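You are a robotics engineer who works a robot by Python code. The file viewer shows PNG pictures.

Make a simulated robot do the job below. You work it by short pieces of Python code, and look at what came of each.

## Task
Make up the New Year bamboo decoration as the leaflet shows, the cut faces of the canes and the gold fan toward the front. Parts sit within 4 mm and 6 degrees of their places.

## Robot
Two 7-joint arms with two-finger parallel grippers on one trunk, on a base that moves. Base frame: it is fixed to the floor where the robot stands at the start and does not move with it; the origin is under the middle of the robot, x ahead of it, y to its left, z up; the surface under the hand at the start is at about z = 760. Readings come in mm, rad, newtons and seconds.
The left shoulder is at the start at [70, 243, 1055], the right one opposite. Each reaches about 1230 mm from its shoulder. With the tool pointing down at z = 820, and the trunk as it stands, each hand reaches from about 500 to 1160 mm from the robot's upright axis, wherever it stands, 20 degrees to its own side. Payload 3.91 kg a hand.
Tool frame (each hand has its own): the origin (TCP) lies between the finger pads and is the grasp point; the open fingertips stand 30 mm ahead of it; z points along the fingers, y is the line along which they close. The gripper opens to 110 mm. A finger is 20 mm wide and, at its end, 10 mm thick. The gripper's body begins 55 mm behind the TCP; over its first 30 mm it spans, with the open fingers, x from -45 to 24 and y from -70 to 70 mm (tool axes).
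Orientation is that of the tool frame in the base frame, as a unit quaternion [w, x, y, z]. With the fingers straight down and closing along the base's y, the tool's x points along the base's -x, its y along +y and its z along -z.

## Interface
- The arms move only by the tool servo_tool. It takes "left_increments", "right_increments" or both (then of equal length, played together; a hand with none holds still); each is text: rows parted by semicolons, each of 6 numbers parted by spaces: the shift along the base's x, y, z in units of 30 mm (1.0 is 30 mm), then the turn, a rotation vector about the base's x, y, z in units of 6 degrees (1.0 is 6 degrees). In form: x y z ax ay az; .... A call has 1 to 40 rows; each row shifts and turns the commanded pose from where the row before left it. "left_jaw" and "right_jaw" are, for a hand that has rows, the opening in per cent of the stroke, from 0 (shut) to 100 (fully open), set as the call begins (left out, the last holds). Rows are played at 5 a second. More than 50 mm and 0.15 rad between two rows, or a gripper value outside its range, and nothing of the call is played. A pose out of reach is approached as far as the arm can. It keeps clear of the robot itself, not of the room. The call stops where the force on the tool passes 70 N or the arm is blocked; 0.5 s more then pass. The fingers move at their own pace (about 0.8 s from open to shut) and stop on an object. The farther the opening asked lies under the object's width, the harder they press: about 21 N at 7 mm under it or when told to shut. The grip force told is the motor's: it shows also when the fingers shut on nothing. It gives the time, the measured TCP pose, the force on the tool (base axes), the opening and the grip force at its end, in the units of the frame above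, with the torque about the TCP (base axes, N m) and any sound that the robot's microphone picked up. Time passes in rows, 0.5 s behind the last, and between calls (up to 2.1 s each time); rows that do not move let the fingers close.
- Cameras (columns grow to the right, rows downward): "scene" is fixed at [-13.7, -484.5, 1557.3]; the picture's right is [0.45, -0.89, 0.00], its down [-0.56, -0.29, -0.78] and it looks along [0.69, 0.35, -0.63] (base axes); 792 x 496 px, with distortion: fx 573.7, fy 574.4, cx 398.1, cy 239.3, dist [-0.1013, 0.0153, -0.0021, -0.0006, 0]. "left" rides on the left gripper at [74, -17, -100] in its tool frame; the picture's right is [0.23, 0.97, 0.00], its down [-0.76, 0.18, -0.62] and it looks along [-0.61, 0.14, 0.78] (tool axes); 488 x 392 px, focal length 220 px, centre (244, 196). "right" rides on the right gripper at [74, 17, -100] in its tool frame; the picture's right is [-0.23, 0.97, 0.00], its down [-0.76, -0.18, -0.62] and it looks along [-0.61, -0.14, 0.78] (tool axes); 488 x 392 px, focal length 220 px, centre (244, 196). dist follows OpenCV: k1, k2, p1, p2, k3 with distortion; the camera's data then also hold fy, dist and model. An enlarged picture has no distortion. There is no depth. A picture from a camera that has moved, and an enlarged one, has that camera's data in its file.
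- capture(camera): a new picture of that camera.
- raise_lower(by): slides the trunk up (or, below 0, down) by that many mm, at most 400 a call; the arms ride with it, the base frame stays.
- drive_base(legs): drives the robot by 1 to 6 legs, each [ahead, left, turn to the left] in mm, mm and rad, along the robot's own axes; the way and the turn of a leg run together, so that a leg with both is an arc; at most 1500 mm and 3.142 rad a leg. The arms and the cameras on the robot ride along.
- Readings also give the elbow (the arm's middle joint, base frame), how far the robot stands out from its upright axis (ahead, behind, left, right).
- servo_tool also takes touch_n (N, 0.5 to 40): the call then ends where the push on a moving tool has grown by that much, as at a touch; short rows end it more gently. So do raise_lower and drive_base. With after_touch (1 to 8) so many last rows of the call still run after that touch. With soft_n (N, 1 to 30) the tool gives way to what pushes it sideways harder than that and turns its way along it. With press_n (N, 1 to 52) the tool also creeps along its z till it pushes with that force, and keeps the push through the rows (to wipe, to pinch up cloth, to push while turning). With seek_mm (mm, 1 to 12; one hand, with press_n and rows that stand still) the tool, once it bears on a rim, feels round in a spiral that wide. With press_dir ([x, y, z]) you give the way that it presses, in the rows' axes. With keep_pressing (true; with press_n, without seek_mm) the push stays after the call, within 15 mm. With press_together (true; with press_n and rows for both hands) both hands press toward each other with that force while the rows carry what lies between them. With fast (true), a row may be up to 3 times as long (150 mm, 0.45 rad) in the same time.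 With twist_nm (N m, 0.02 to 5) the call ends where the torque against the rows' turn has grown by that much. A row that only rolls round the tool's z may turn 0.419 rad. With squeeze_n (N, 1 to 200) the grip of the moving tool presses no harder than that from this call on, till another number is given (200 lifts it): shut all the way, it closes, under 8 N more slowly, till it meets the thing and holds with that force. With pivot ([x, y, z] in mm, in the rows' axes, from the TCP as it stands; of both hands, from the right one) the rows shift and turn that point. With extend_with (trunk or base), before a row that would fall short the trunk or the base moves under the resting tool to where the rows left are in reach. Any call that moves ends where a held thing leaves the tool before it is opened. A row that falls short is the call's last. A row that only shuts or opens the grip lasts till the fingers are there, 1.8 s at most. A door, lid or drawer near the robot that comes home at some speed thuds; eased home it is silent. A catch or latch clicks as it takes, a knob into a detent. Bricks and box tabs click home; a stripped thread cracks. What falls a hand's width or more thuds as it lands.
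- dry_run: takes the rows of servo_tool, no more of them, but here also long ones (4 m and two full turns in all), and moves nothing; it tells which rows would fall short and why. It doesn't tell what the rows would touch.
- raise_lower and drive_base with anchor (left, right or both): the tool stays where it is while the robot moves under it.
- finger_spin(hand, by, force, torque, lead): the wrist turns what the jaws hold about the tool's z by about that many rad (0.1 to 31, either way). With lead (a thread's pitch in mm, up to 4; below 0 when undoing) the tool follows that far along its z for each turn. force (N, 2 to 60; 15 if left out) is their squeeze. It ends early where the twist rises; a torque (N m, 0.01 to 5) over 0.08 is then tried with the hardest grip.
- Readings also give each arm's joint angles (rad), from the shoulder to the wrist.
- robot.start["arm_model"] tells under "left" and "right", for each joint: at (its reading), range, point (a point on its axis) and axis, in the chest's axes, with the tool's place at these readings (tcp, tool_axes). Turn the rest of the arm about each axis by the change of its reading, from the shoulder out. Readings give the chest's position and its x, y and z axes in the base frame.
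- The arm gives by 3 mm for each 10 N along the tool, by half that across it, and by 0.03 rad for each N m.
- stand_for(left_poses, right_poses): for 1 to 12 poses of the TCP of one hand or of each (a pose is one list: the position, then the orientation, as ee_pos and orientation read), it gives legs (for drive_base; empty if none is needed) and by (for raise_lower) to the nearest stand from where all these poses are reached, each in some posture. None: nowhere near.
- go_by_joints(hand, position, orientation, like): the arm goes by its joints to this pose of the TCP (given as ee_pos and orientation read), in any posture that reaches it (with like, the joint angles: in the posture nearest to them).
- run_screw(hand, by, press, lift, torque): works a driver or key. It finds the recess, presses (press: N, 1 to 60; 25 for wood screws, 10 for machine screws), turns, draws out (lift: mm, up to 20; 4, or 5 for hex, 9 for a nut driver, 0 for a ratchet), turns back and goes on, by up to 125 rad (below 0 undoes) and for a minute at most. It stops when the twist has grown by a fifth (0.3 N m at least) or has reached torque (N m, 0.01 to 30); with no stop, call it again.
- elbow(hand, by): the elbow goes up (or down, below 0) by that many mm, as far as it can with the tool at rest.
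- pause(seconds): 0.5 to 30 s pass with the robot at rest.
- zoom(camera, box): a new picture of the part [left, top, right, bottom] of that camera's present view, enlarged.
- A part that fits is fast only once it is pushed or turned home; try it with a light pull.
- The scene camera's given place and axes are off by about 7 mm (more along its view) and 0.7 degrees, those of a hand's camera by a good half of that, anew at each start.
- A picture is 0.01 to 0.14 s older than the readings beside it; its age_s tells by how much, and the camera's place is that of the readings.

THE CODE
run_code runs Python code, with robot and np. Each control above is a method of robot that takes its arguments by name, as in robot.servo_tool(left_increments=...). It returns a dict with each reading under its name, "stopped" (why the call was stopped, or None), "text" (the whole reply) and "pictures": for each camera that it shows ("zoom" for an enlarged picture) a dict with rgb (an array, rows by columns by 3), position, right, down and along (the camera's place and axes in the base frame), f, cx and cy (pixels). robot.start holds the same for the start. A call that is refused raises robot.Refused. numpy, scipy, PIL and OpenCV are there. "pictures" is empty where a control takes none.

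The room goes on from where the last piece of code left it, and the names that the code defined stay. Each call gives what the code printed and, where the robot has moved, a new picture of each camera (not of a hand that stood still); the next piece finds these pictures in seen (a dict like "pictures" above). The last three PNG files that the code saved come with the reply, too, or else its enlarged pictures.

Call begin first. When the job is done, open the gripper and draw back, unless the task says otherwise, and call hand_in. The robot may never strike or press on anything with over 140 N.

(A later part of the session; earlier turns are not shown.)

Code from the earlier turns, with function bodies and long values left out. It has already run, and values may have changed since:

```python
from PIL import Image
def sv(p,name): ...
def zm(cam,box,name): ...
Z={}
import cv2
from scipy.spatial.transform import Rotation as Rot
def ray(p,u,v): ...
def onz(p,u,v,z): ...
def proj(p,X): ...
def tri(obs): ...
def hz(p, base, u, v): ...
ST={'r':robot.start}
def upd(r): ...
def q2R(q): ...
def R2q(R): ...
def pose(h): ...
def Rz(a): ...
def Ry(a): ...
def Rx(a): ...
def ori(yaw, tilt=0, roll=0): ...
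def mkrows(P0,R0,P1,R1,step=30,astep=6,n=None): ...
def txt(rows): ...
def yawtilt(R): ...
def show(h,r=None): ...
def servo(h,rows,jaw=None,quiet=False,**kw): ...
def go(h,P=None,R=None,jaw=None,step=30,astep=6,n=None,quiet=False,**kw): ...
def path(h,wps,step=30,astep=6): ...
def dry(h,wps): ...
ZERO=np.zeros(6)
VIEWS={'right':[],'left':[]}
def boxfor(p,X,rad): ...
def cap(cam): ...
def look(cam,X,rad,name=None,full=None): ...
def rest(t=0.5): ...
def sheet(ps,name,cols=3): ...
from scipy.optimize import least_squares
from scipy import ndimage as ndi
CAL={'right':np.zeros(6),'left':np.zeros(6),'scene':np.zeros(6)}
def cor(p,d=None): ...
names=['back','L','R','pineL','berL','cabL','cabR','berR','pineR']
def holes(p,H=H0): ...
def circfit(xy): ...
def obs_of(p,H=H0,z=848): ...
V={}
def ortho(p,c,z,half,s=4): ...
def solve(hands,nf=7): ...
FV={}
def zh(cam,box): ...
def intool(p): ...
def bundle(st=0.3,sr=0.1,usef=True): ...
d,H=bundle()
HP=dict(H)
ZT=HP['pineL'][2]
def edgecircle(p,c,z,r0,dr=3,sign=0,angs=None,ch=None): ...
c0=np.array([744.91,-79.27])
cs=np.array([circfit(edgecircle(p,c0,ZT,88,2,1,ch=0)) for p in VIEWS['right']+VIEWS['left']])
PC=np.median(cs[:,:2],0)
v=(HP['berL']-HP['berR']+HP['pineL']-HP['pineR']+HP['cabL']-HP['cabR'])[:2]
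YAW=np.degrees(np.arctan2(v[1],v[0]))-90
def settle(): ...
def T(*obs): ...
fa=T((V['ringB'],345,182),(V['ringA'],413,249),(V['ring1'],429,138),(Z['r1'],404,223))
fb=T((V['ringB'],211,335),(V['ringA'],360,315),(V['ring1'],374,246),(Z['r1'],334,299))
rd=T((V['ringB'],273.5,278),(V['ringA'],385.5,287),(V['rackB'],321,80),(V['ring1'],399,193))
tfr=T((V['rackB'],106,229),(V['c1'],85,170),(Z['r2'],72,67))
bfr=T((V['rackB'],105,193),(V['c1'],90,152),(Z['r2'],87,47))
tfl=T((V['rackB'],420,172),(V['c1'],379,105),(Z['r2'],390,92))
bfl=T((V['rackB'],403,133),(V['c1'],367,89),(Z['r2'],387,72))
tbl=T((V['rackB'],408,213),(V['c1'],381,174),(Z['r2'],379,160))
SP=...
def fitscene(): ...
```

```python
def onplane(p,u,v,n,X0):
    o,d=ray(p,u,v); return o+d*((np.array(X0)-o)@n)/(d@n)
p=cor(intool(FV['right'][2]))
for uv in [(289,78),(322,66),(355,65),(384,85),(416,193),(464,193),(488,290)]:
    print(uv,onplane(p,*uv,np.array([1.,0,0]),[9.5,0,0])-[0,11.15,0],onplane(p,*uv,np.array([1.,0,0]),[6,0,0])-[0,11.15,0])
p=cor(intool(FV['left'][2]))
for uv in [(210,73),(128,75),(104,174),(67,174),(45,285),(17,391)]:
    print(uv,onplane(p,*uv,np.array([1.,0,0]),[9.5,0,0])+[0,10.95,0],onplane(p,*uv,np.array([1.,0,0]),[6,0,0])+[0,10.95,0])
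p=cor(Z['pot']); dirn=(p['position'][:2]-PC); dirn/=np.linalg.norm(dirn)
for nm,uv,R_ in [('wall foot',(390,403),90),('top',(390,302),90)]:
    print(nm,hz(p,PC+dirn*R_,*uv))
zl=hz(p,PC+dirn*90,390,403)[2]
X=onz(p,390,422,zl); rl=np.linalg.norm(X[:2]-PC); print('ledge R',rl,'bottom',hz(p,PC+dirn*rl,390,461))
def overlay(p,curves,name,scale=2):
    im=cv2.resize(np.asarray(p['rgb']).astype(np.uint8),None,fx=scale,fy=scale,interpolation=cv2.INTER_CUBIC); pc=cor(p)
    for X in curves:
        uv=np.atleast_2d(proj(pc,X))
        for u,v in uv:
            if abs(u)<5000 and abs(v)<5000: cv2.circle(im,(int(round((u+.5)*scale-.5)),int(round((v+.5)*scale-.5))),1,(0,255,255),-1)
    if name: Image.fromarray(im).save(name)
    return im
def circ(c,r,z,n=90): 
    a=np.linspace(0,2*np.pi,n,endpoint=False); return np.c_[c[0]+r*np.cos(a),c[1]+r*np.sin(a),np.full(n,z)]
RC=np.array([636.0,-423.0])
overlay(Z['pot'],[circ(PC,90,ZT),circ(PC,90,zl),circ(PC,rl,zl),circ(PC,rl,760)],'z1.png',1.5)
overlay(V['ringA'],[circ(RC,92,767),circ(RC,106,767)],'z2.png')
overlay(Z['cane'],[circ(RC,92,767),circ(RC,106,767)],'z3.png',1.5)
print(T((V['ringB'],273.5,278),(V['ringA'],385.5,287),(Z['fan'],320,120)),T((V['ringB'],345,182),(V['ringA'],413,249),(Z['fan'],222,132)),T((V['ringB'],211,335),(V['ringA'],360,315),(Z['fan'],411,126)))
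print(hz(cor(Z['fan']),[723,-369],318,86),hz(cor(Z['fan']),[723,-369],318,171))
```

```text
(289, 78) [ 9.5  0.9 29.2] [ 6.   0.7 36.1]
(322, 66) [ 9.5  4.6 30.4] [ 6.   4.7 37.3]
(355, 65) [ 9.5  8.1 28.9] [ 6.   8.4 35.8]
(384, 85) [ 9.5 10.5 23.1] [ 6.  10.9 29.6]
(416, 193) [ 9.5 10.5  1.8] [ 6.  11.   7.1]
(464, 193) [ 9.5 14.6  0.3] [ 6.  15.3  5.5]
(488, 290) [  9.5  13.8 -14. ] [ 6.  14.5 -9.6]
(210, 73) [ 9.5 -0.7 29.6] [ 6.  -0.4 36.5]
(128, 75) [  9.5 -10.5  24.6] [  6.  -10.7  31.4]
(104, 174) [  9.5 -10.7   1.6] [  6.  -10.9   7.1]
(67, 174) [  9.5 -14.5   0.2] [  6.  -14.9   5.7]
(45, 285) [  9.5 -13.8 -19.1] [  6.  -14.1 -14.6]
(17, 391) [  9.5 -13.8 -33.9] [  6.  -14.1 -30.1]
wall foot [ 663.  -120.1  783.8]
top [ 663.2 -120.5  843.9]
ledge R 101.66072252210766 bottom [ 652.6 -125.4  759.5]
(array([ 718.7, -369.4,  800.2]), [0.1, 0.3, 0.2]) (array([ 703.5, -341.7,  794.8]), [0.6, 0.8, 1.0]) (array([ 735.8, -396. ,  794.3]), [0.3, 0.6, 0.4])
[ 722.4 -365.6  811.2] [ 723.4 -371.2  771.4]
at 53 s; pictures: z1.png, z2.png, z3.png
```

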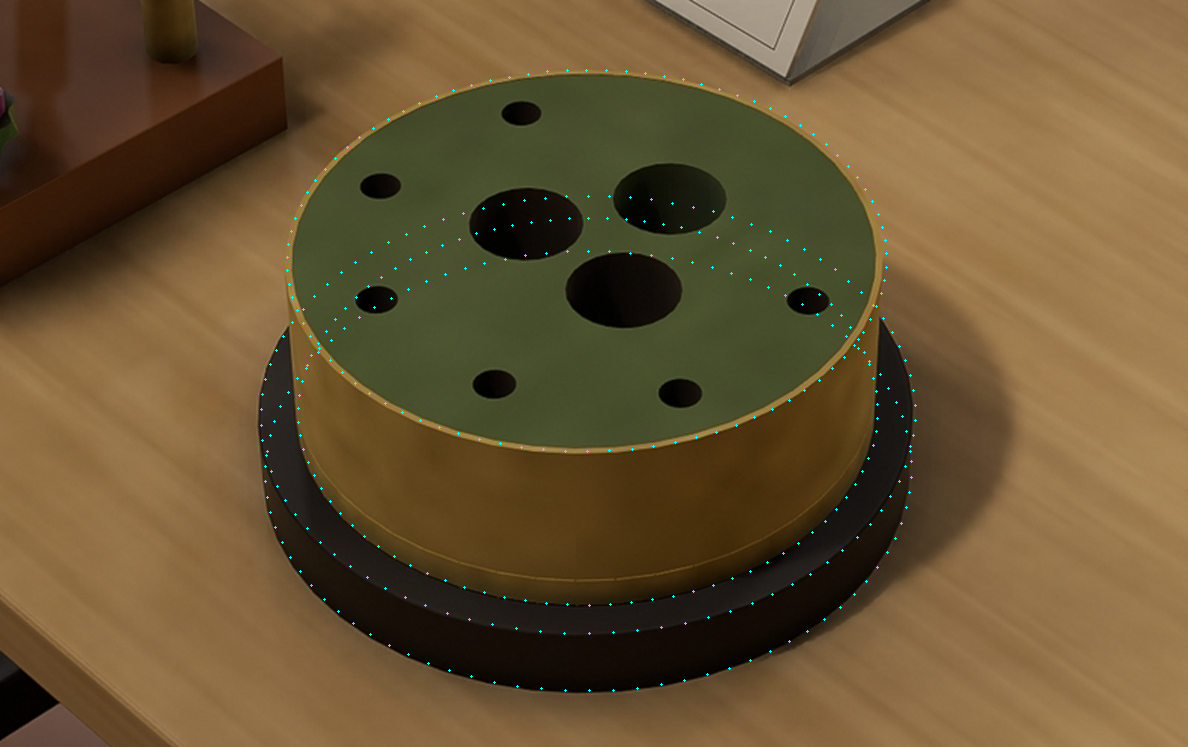

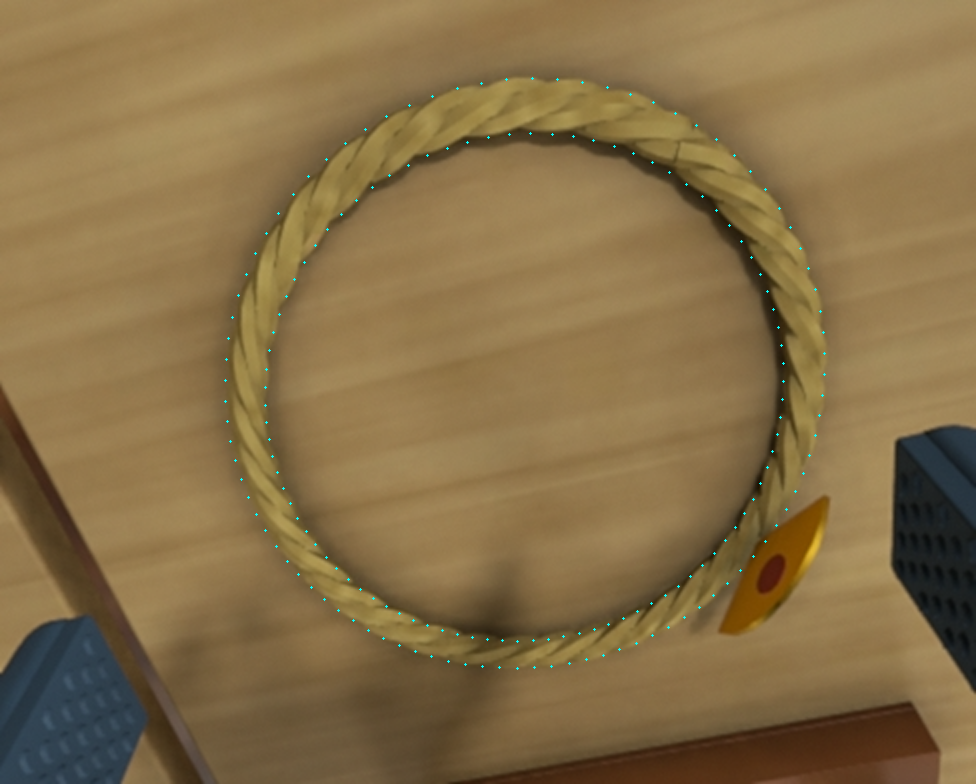

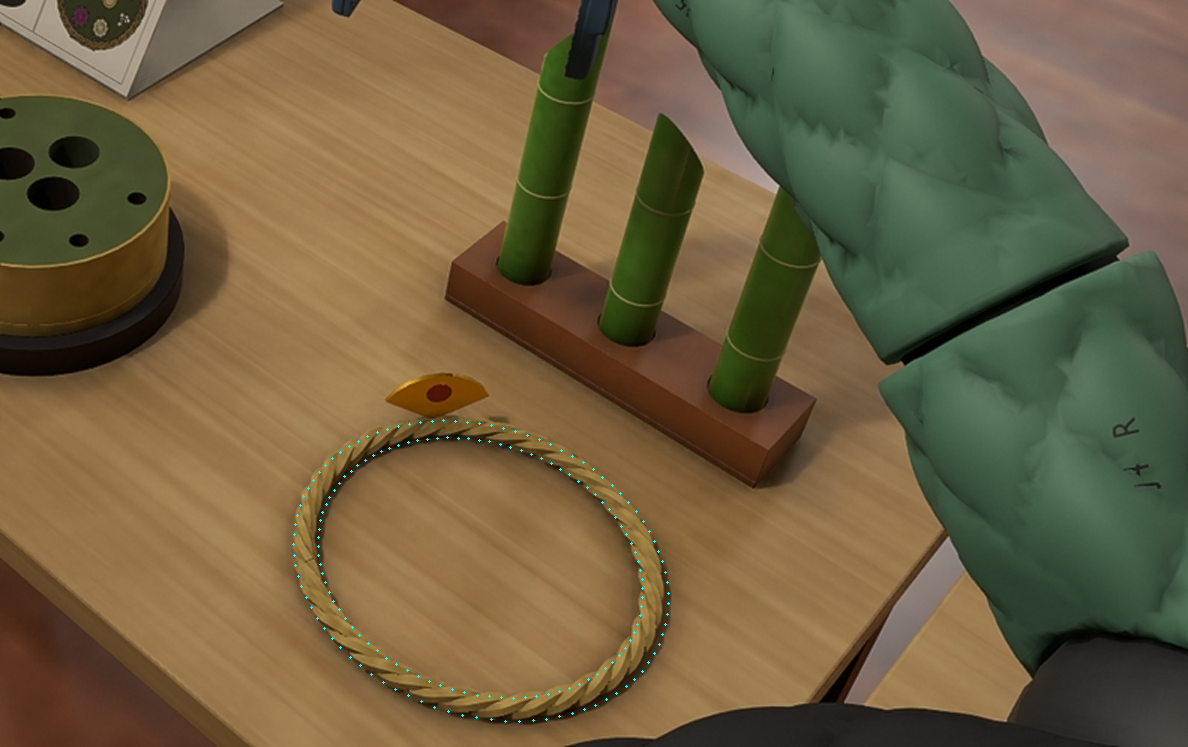

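```python
go('right',[660,-380,930],ori(-30))
FRONT=np.array([-np.cos(np.radians(YAW)),-np.sin(np.radians(YAW))]); LEFT=np.array([-np.sin(np.radians(YAW)),np.cos(np.radians(YAW))])
FP=PC+FRONT*103; print(FP)
dry('right',[([722,-368,900],ori(-58)),([722,-368,828],ori(-58)),([722,-368,930],ori(-58)),([620,-250,930],ori(20)),([FP[0],FP[1],930],ori(71)),([FP[0],FP[1],850],ori(71))])
r=go('right',[715,-362,900],ori(-58)); settle(); print(r['text'])
V['fanC']=look('right',[722,-368,790],45,'z1.png')
V['fanCf']=cap('right')
```

```text
right t=54.7 P [ 659.  -380.5  930.9] yaw/tilt (-30.02, 0.41) F [0.0, 0.3, 1.3] T [-0.02, -0.01, -0.02] w 110.0 g 0.2 elb [295.7, -729.0, 1160.3] stop: None
[645.5 -45.2]
every row is in reach
right t=56.1 P [ 717.  -361.6  900.2] yaw/tilt (-57.9, 0.57) F [-0.1, 0.1, -0.2] T [-0.03, -0.03, 0.04] w 110.0 g 0.1 elb [340.3, -702.4, 1135.1] stop: None
time_s: 56.1
left_ee_pos: [661.4, 120.8, 1050.2]
left_orientation: [0.002, 0.166, 0.986, -0.003]
left_force: [-0.5, 0.4, 0.4]
left_torque: [-0.02, 0.02, 0.02]
left_width: 21.9
left_gripper_force: 0.2
left_joint angles: [1.342, 0.75, -1.271, 2.082, 1.482, -1.766, 0.962]
left_elbow: [481.5, 586.5, 1149.7]
right_ee_pos: [717.0, -361.6, 900.2]
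right_orientation: [-0.004, 0.484, 0.875, 0.003]
right_force: [-0.1, 0.1, -0.2]
right_torque: [-0.03, -0.03, 0.04]
right_width: 110.0
right_gripper_force: 0.1
right_joint angles: [1.196, 1.077, -1.361, 1.909, -1.777, 1.504, -1.311]
right_elbow: [340.3, -702.4, 1135.1]
right joints allow a turn about the tool's z of: [4.363, -1.571]
trunk travel left (down, up): [-676.0, 264.0]
robot x, y, heading: [-2.6, 0.0, 0.003]
stands out: [782.0, 270.0, 672.0, 792.0]
chest position: [10.7, -2.7, 1231.8]
chest axes: [[1.0, -0.0002, -0.0097], [0.0002, 1.0, 0.0013], [0.0097, -0.0013, 1.0]]
at 57 s; pictures: scene, right, z1.png
```

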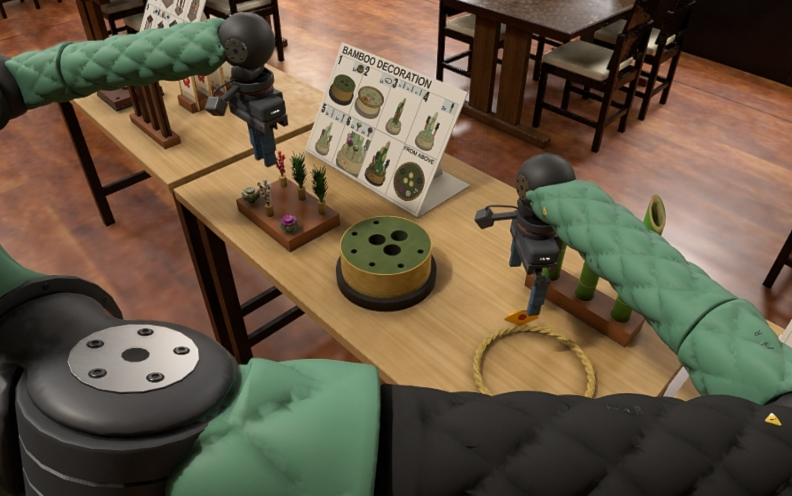

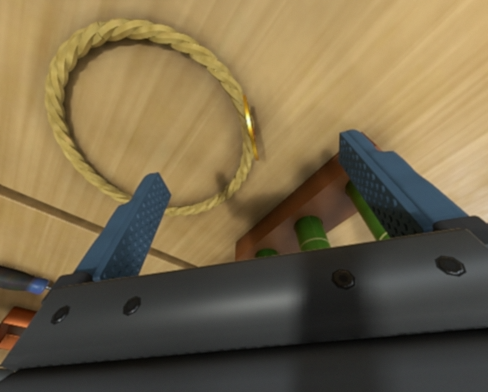

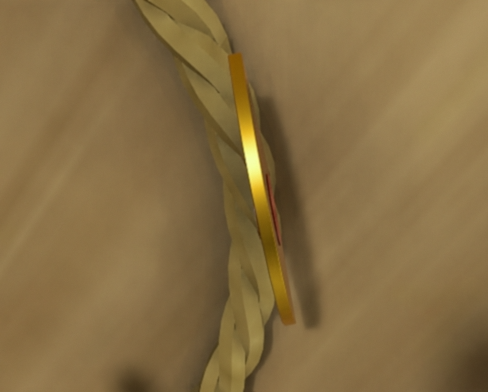

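```python
fa=T((V['fanC'],229,55),(V['ringB'],343,181),(Z['fan'],224,134)); fb=T((V['fanC'],283,325),(V['ringB'],210,334),(Z['fan'],409,127)); print(fa,fb)
fa2=onz(cor(V['fanC']),242,54,fa[0][2]); print('thick',np.linalg.norm(fa2-fa[0]))
m=(fa[0]+fb[0])/2; t=fa[0]-fb[0]; az=np.degrees(np.arctan2(t[1],t[0]))-90; print(m,az,np.linalg.norm(t))
n=np.array([np.cos(np.radians(az)),np.sin(np.radians(az)),0])
for uv in [(318,89),(318,165),(320,120)]: print(onplane(cor(Z['fan']),*uv,n,m))
print(onplane(cor(V['ringB']),273.5,278,n,m))
V['ringC']=look('right',[636,-423,766],125,'z2.png')
Image.fromarray(ortho(V['ringC'],[636,-423],766,120,3)).save('z1.png')
```

```text
(array([ 706.6, -341.2,  790.1]), [0.8, 1.3, 0.6]) (array([ 739.1, -396.1,  790.7]), [0.5, 1.2, 0.8])
thick 3.0140211941197745
[ 722.9 -368.7  790.4] 30.61905892512786 63.81529954814097
[ 721.3 -366.   811. ]
[ 724.1 -370.7  773.4]
[ 722.8 -368.5  795.8]
[ 723.7 -370.   795.3]
at 57 s; pictures: z2.png, z1.png
```

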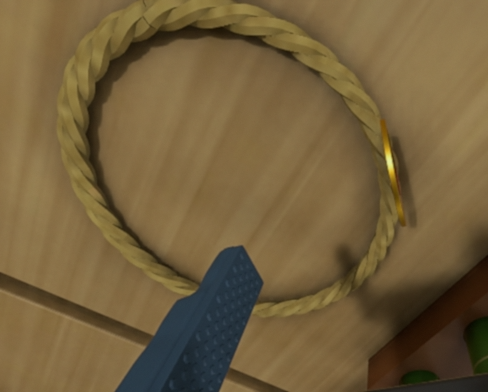

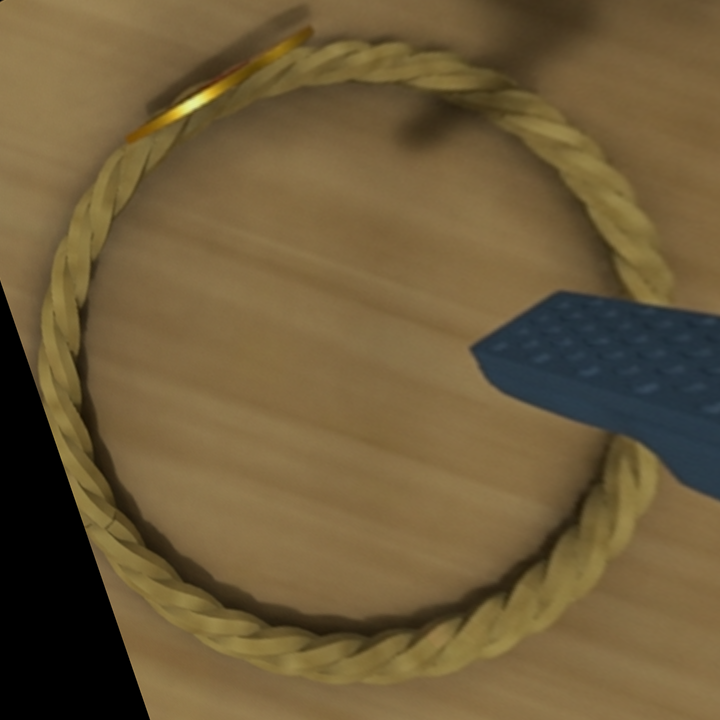

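```python
def fine(h,P,R,tol=0.5,atol=0.3,it=3,**kw):
    for i in range(it):
        P0,R0=pose(h); a=np.degrees(np.linalg.norm(Rot.from_matrix(R@R0.T).as_rotvec()))
        if np.linalg.norm(P0-P)<tol and a<atol: break
        r=servo(h,mkrows(P0,R0,P,R,10,3)+[ZERO]*3,quiet=True,**kw)
        if r['stopped']: break
    show(h)
G=np.array([724.2,-367.9,826.0]); RG=ori(-59)
go('right',G+[0,0,30],RG,jaw=18); settle(); fine('right',G+[0,0,30],RG)
r=go('right',G,RG,step=5,touch_n=4); settle(); show('right')
V['g']=look('right',G-[0,0,25],40,'z1.png')
Z['g']=zm('scene',[480,260,580,345],'z2.png')
```

```text
right t=58.5 P [ 724.3 -368.7  854.2] yaw/tilt (-58.92, 0.46) F [-0.1, -0.5, 0.2] T [-0.03, -0.03, 0.02] w 20.3 g 0.1 elb [342.1, -697.7, 1124.1] stop: None
right t=62.1 P [ 724.5 -367.6  855.7] yaw/tilt (-59.33, 0.26) F [-0.2, -1.1, -0.5] T [0.01, -0.01, 0.02] w 20.3 g 0.1 elb [346.5, -698.5, 1119.9] stop: None
right t=63.7 P [ 724.9 -367.3  826.4] yaw/tilt (-59.08, 0.26) F [-0.6, 0.1, -0.4] T [0.01, 0.02, 0.01] w 20.3 g 0.0 elb [346.9, -693.5, 1109.7] stop: None
right t=64.7 P [ 724.9 -367.4  826.7] yaw/tilt (-59.08, 0.23) F [-0.2, -0.4, 0.0] T [-0.04, 0.01, -0.04] w 20.3 g 0.0 elb [346.9, -693.5, 1109.7] stop: None
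at 65 s; pictures: scene, right, z1.png, z2.png
```

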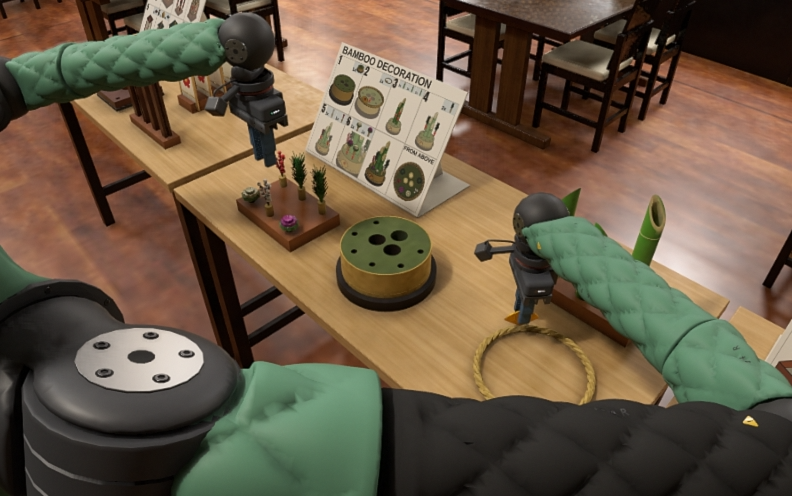

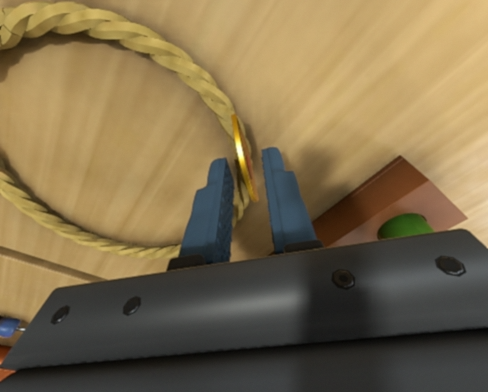

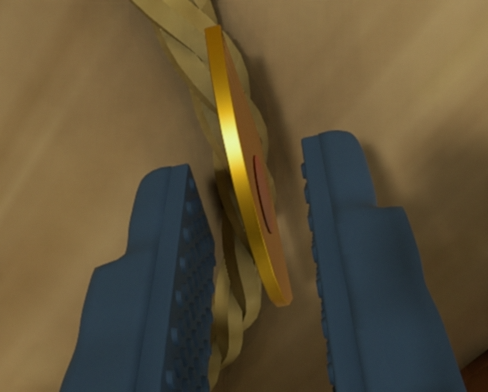

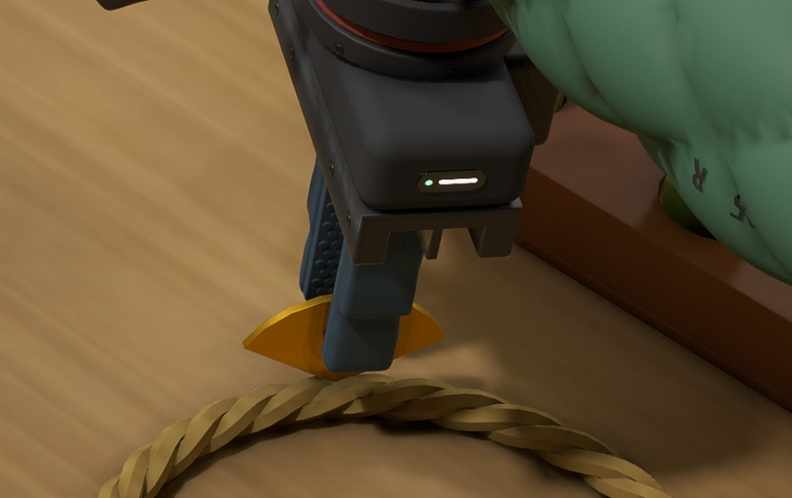

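```python
r=servo('right',[ZERO]*6,jaw=0); 
P,R=pose('right')
r=go('right',P+[0,0,25],R,step=4); rest(1.5); show('right')
V['g']=cap('right')
Z['g']=zm('scene',[460,280,610,400],'z2.png')
overlay(Z['g'],[circ([635.2,-422.3],99,766+pose('right')[0][2]-P[2])],'z1.png',1.5)
overlay(V['g'],[circ([635.2,-422.3],99,766+pose('right')[0][2]-P[2])],'z2.png',2)
```

```text
right t=66.5 P [ 724.5 -367.8  826.9] yaw/tilt (-59.08, 0.11) F [0.8, 0.8, 0.5] T [0.07, -0.08, 0.02] w 1.8 g 21.0 elb [345.0, -695.6, 1110.0] stop: None
right t=68.4 P [ 723.  -368.3  851.6] yaw/tilt (-59.08, 0.26) F [-0.8, -1.5, -0.2] T [0.01, -0.06, 0.02] w 1.8 g 20.7 elb [345.4, -694.5, 1117.5] stop: None
right t=69.9 P [ 723.5 -368.   851.6] yaw/tilt (-59.08, 0.26) F [0.8, -0.5, -0.4] T [0.03, -0.01, 0.01] w 1.8 g 21.2 elb [345.4, -694.5, 1117.5] stop: None
at 70 s; pictures: scene, right, z1.png, z2.png
```

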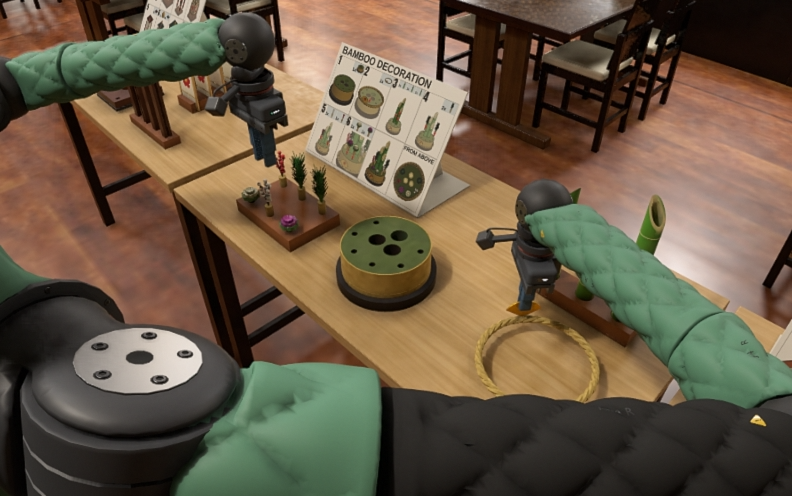

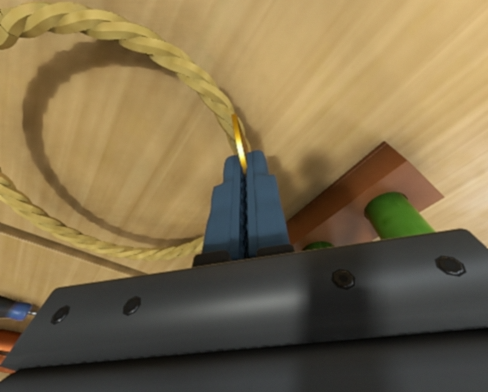

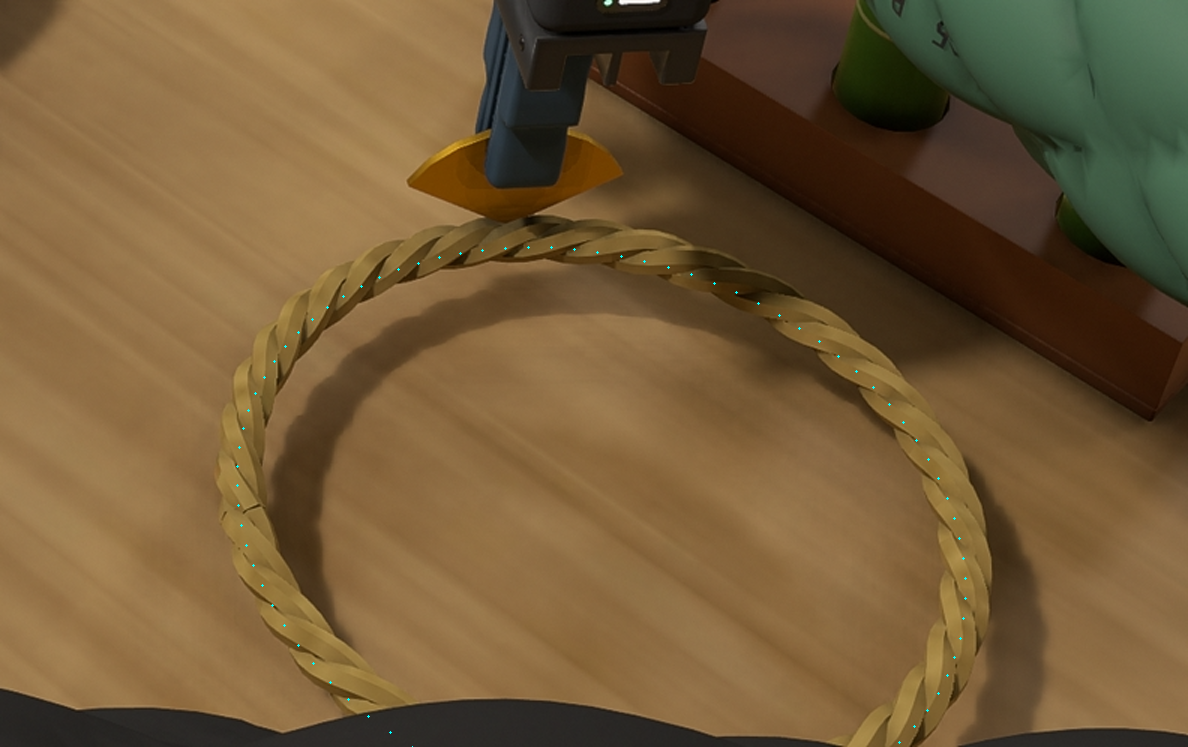

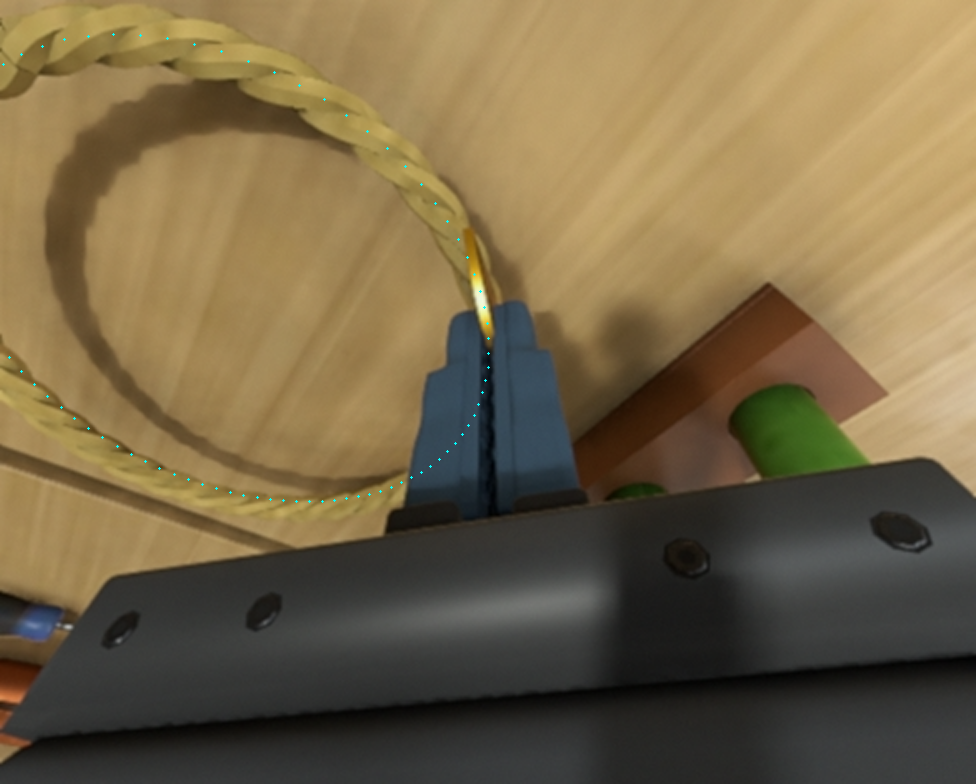

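```python
go('left',[640,300,1080],ori(-19),jaw=100)
FP=PC+FRONT*104.3; RP=ori(YAW+90)
wps=[([715,-365,940],ori(-59)),([630,-220,940],ori(0)),([FP[0],FP[1],940],RP),([FP[0],FP[1],925],RP)]
dry('right',wps)
r=servo('right',path('right',wps,20,4)); settle(); show('right'); print(ST['r']['right_joint angles'])
V['g']=cap('right')
Z['g']=zm('scene',[310,180,470,320],'z2.png')
```

```text
left t=72.4 P [ 640.   300.6 1080.5] yaw/tilt (-19.0, 0.23) F [0.5, 0.9, -0.1] T [-0.04, 0.01, -0.02] w 109.6 g 0.1 elb [352.7, 702.2, 1175.7] stop: None
every row is in reach
right t=81.4 P [644.5 -45.5 926.6] yaw/tilt (70.88, 0.16) F [1.3, 0.0, -0.4] T [0.01, 0.01, -0.02] w 1.8 g 21.0 elb [516.1, -533.4, 1124.4] stop: None
right t=82.4 P [644.4 -46.  926.6] yaw/tilt (71.29, 0.11) F [0.3, 0.4, -0.6] T [0.0, 0.04, 0.01] w 1.8 g 20.5 elb [513.4, -533.7, 1122.2] stop: None
[1.339, 0.634, -1.518, 2.044, -1.782, 1.58, -2.981]
at 82 s; pictures: scene, right, left, z2.png
```

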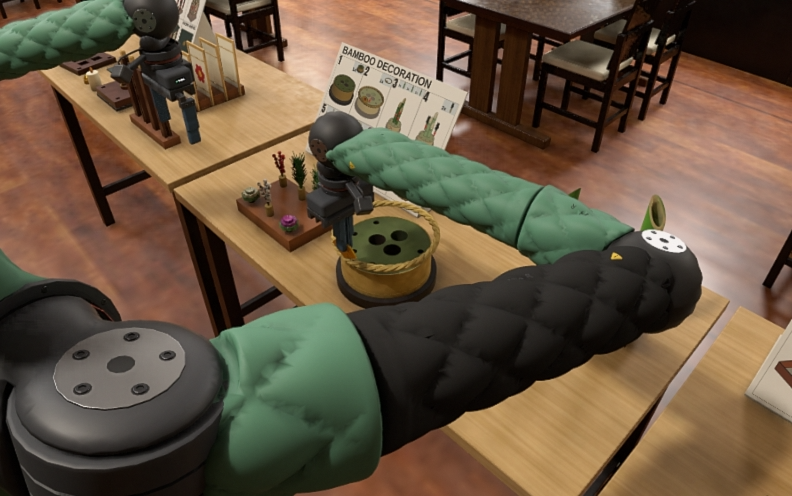

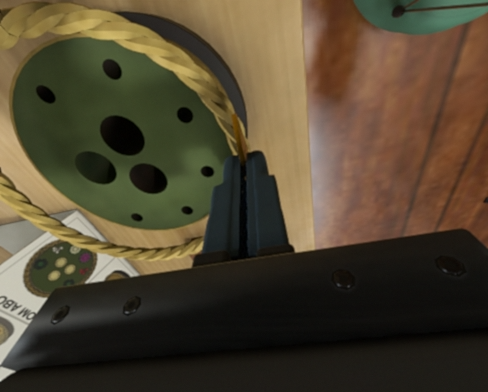

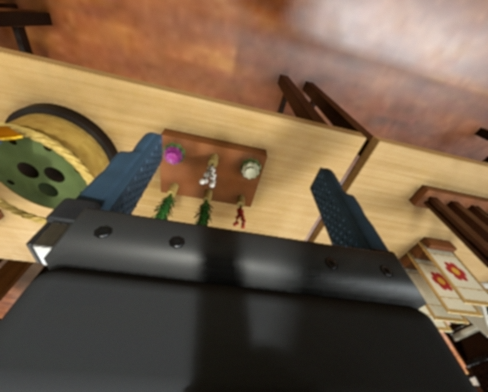

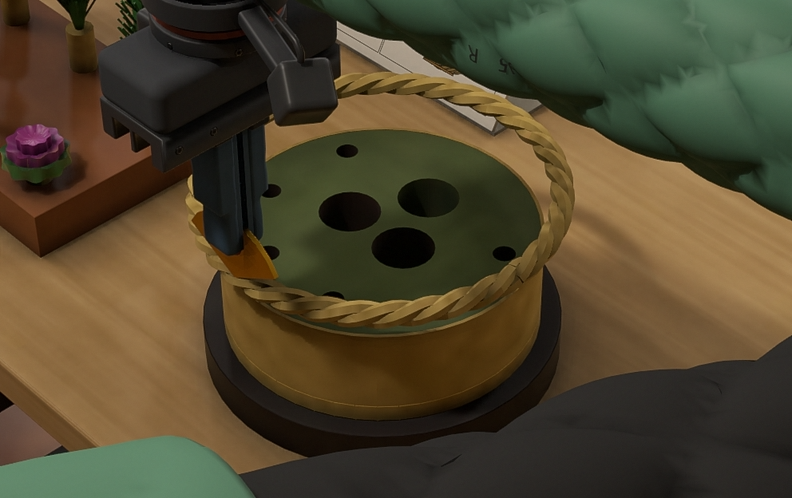

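```python
fine('right',np.r_[FP,916],RP); settle(); show('right')
V['g']=cap('right'); Z['g']=zm('scene',[320,200,455,305],'z2.png')
zr=pose('right')[0][2]-60.9
V['gl']=look('left',np.r_[PC,845],125)
overlay(Z['g'],[circ(PC,99,zr),circ(PC,90,ZT)],'z1.png',1.5)
overlay(V['g'],[circ(PC,99,zr),circ(PC,90,ZT)],'z2.png',2)
overlay(V['gl'],[circ(PC,99,zr),circ(PC,90,ZT)],'z3.png',2)
```

```text
right t=85.2 P [642.6 -45.1 916.9] yaw/tilt (71.19, 0.47) F [1.8, -0.5, -0.6] T [0.02, 0.06, -0.01] w 1.8 g 20.6 elb [515.3, -531.0, 1122.0] stop: None
right t=86.2 P [642.6 -45.  916.9] yaw/tilt (71.19, 0.47) F [-0.1, 0.3, -0.7] T [0.05, 0.01, 0.0] w 1.8 g 20.8 elb [515.3, -531.0, 1122.0] stop: None
at 86 s; pictures: scene, right, z1.png, z2.png, z3.png
```

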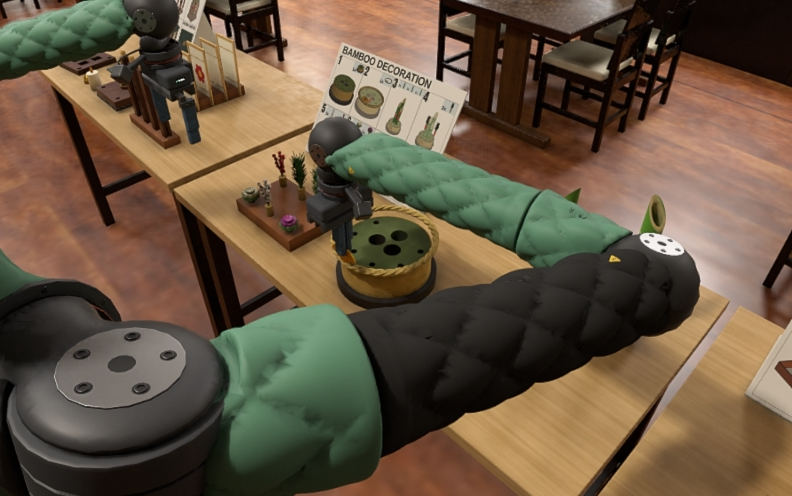

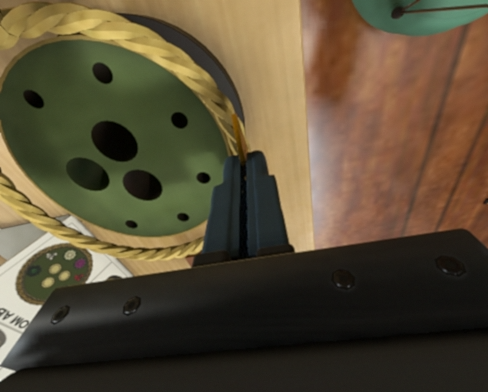

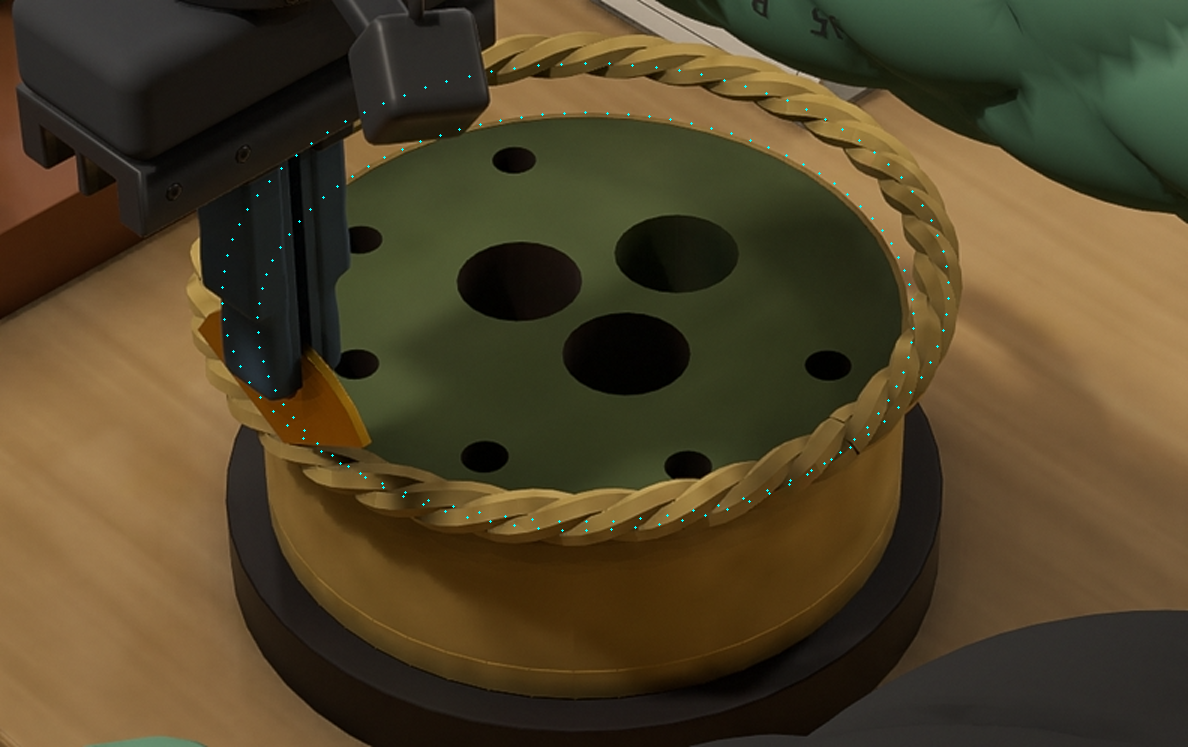

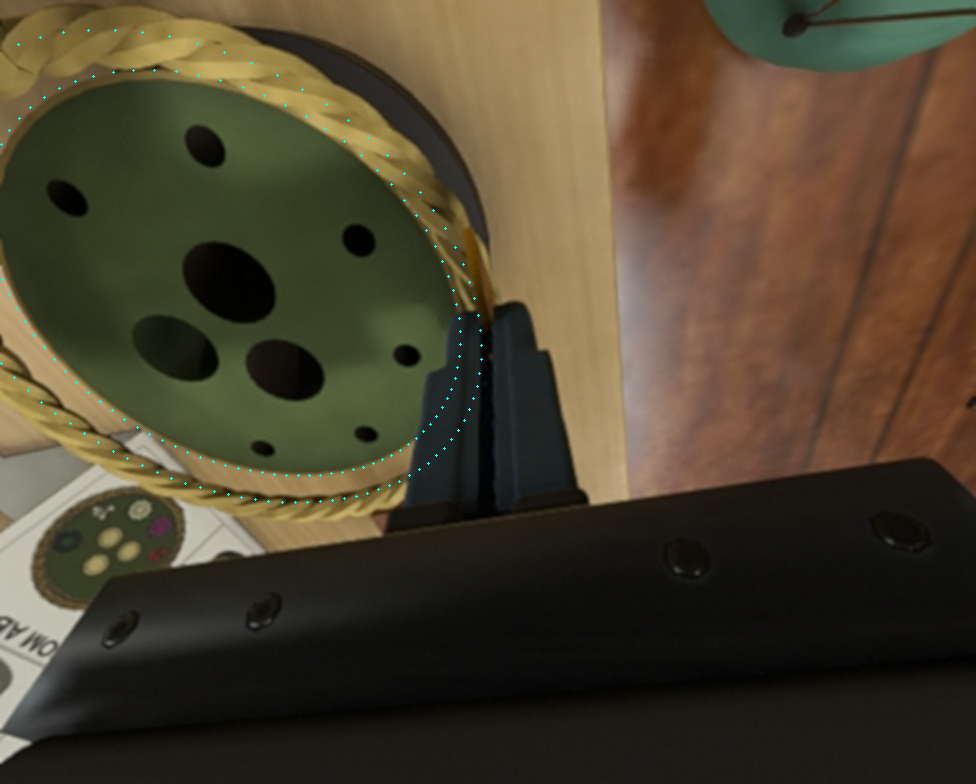

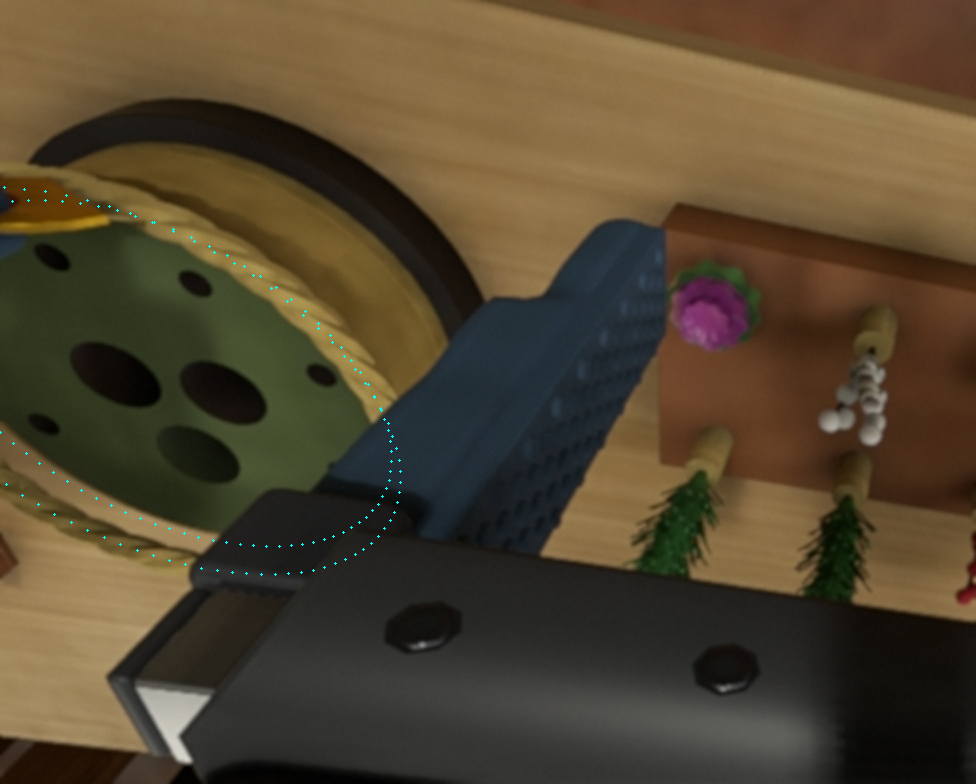

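```python
def fitring(obs,c0,fixr=None):
    rays=[ray(cor(p),(u+.5)/s-.5,(v+.5)/s-.5) for p,s,pts in obs for u,v in pts]
    a=np.linspace(0,2*np.pi,3000)
    def res(x):
        Rm=Rot.from_rotvec(np.radians([x[3],x[4],0])).as_matrix(); X=x[:3]+(np.c_[np.cos(a),np.sin(a),0*a]*x[5])@Rm.T; e=[]
        for o,d in rays:
            W=X-o; D=W-np.outer(W@d,d); i=np.argmin((D**2).sum(1)); t=Rm@[-np.sin(a[i]),np.cos(a[i]),0]; nn=np.cross(t,d); e.append(D[i]@nn/np.linalg.norm(nn))
        return np.array(e)
    s=least_squares(res,np.r_[c0,0,0,99],diff_step=1e-4,x_scale=1); print(np.round(s.x,2).tolist(),s.fun); return s.x
x=fitring([(Z['g'],1.5,[(600,55),(750,85),(880,160),(935,270),(915,375),(800,465),(570,515),(400,495),(290,450),(212,350),(205,280)]),
 (V['g'],2,[(120,40),(250,62),(350,125),(430,200),(20,380),(100,452),(200,495),(320,510)]),
 (V['gl'],2,[(20,172),(150,212),(270,280),(350,370),(30,502),(130,545)])],np.r_[PC,856])
print(PC,FP)
```

```text
[740.26, -75.11, 858.42, 0.53, -0.79, 99.35] [-0.6 -0.7  0.5  0.6  2.1 -0.5 -1.7 -0.3  1.9  0.9 -0.4 -0.9 -0.1 -1.9 -1.4 -1.1  1.2  0.4 -0.   3.   0.6  0.7 -2.7  1.2 -1.2]
[742.9 -78.7] [644.3 -44.8]
at 86 s; pictures: none, as the robot has not moved
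```

```python
def shift(h,d,step=3,rot=(0,0,0),tail=0,**kw):
    d=np.array(d,float); n=int(max(1,np.ceil(np.linalg.norm(d)/step),np.ceil(np.linalg.norm(rot)/2)))
    return servo(h,[np.r_[d/30/n,np.array(rot)/6/n]]*n+[ZERO]*tail,**kw)
shift('right',[2.0,-2.0,0],tail=3)
r=shift('right',[0,0,-15],step=2,touch_n=2.5); settle(); show('right')
V['g']=look('right',np.r_[PC,845],130,'z1.png'); Z['g']=zm('scene',[325,205,450,300],'z2.png')
V['g2']=zh('right',[90,160,240,280]); sv(V['g2'],'z3.png')
```

```text
right t=87.1 P [643.3 -45.6 916.3] yaw/tilt (71.19, 0.47) F [-0.2, 0.1, 0.0] T [0.0, 0.05, 0.0] w 1.8 g 21.1 elb [511.6, -532.1, 1122.9] stop: None
right t=89.4 P [644.3 -46.3 901.5] yaw/tilt (71.19, 0.47) F [0.9, -0.5, 0.0] T [0.01, 0.04, 0.03] w 1.8 g 21.4 elb [515.0, -532.5, 1112.8] stop: None
right t=90.4 P [644.3 -46.4 901.5] yaw/tilt (71.19, 0.47) F [-0.1, 0.2, -0.4] T [-0.01, 0.05, -0.01] w 1.8 g 21.3 elb [515.0, -532.5, 1112.8] stop: None
at 90 s; pictures: scene, right, z1.png, z2.png, z3.png
```

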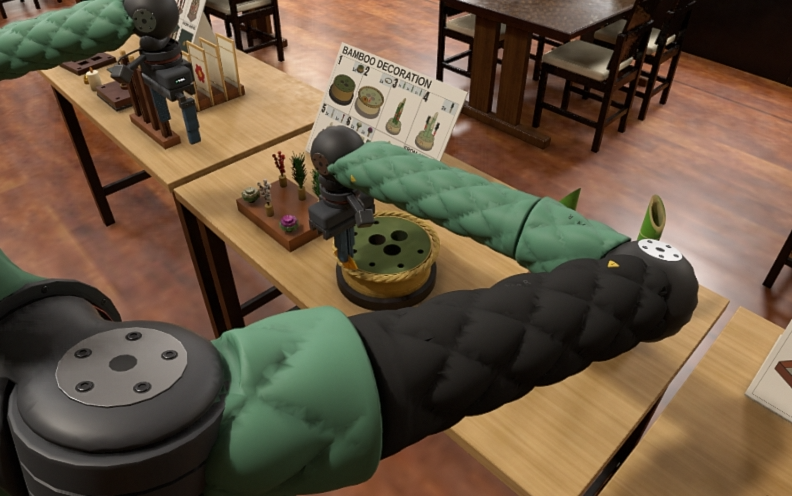

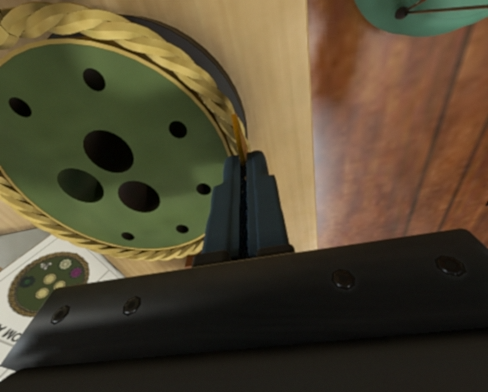

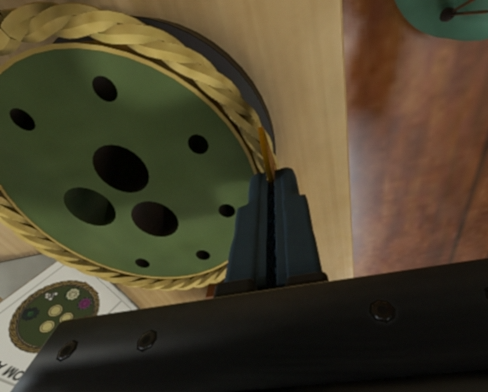

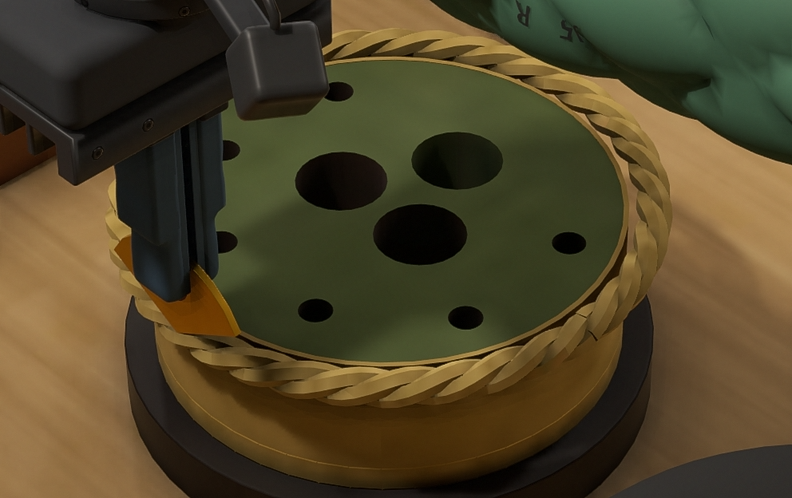

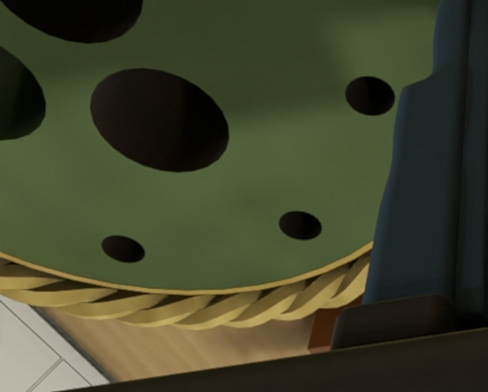

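```python
r=shift('right',[-0.5,0.2,-26],step=2.5,touch_n=2.5); settle(); show('right')
V['g2']=zh('right',[190,100,290,190]); sv(V['g2'],'z1.png')
P,R=pose('right'); print('r',np.linalg.norm(P[:2]-PC))
```

```text
right t=93.1 P [645.3 -45.8 874.8] yaw/tilt (71.19, 0.47) F [-0.6, 0.0, 0.8] T [0.01, 0.02, 0.03] w 1.8 g 20.6 elb [508.9, -532.0, 1099.8] stop: None
right t=94.1 P [645.3 -45.6 875. ] yaw/tilt (71.19, 0.47) F [0.5, -0.4, -0.2] T [-0.01, 0.06, -0.01] w 1.8 g 20.9 elb [508.9, -532.0, 1099.8] stop: None
r 103.08112650268727
at 94 s; pictures: scene, right, z1.png
```

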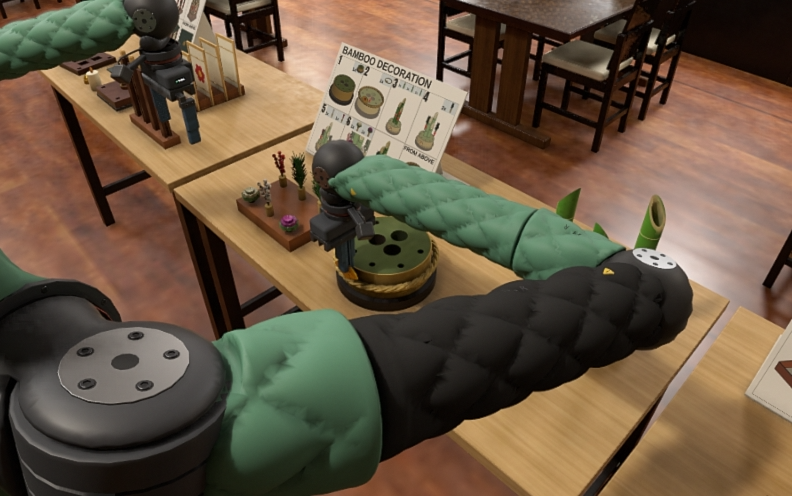

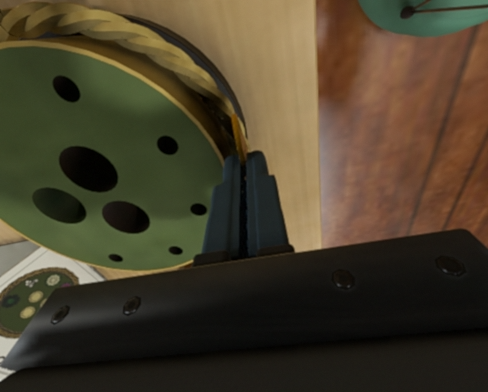

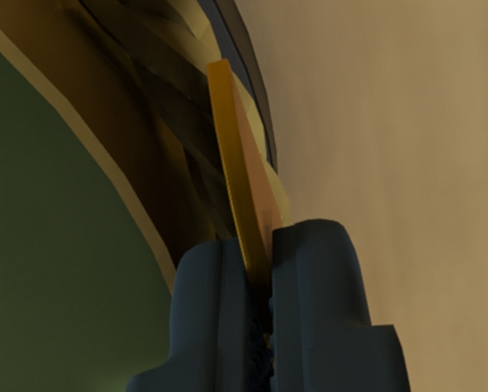

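```python
shift('right',np.r_[FRONT*1.5,0],tail=2)
r=shift('right',[0,0,-25.5],step=1.5,touch_n=2.5); settle(); show('right')
V['g2']=zh('right',[170,60,310,200]); sv(V['g2'],'z1.png')
Z['g']=zm('scene',[325,215,450,310],'z2.png')
P,R=pose('right'); print('r',np.linalg.norm(P[:2]-PC))
```

```text
right t=94.7 P [643.3 -47.3 874.7] yaw/tilt (71.19, 0.47) F [0.0, -0.3, -0.5] T [-0.01, 0.03, -0.02] w 1.8 g 21.6 elb [507.9, -534.0, 1099.7] stop: None
right t=99.0 P [643.  -45.9 850.1] yaw/tilt (71.04, 0.26) F [-0.8, -1.0, 2.9] T [0.07, 0.03, -0.01] w 1.8 g 20.5 elb [509.6, -531.3, 1092.7] stop: stopped in row 17 (right hand): the force on the tool changed by as much as was asked; the commanded pose now lies on the row's line, as far along as the tool got
right t=100.0 P [643.  -46.  850.1] yaw/tilt (71.04, 0.26) F [0.4, -0.6, 1.4] T [0.01, -0.02, -0.04] w 1.8 g 20.9 elb [509.6, -531.3, 1092.7] stop: None
r 105.13639690775454
at 100 s; pictures: scene, right, z1.png, z2.png
```

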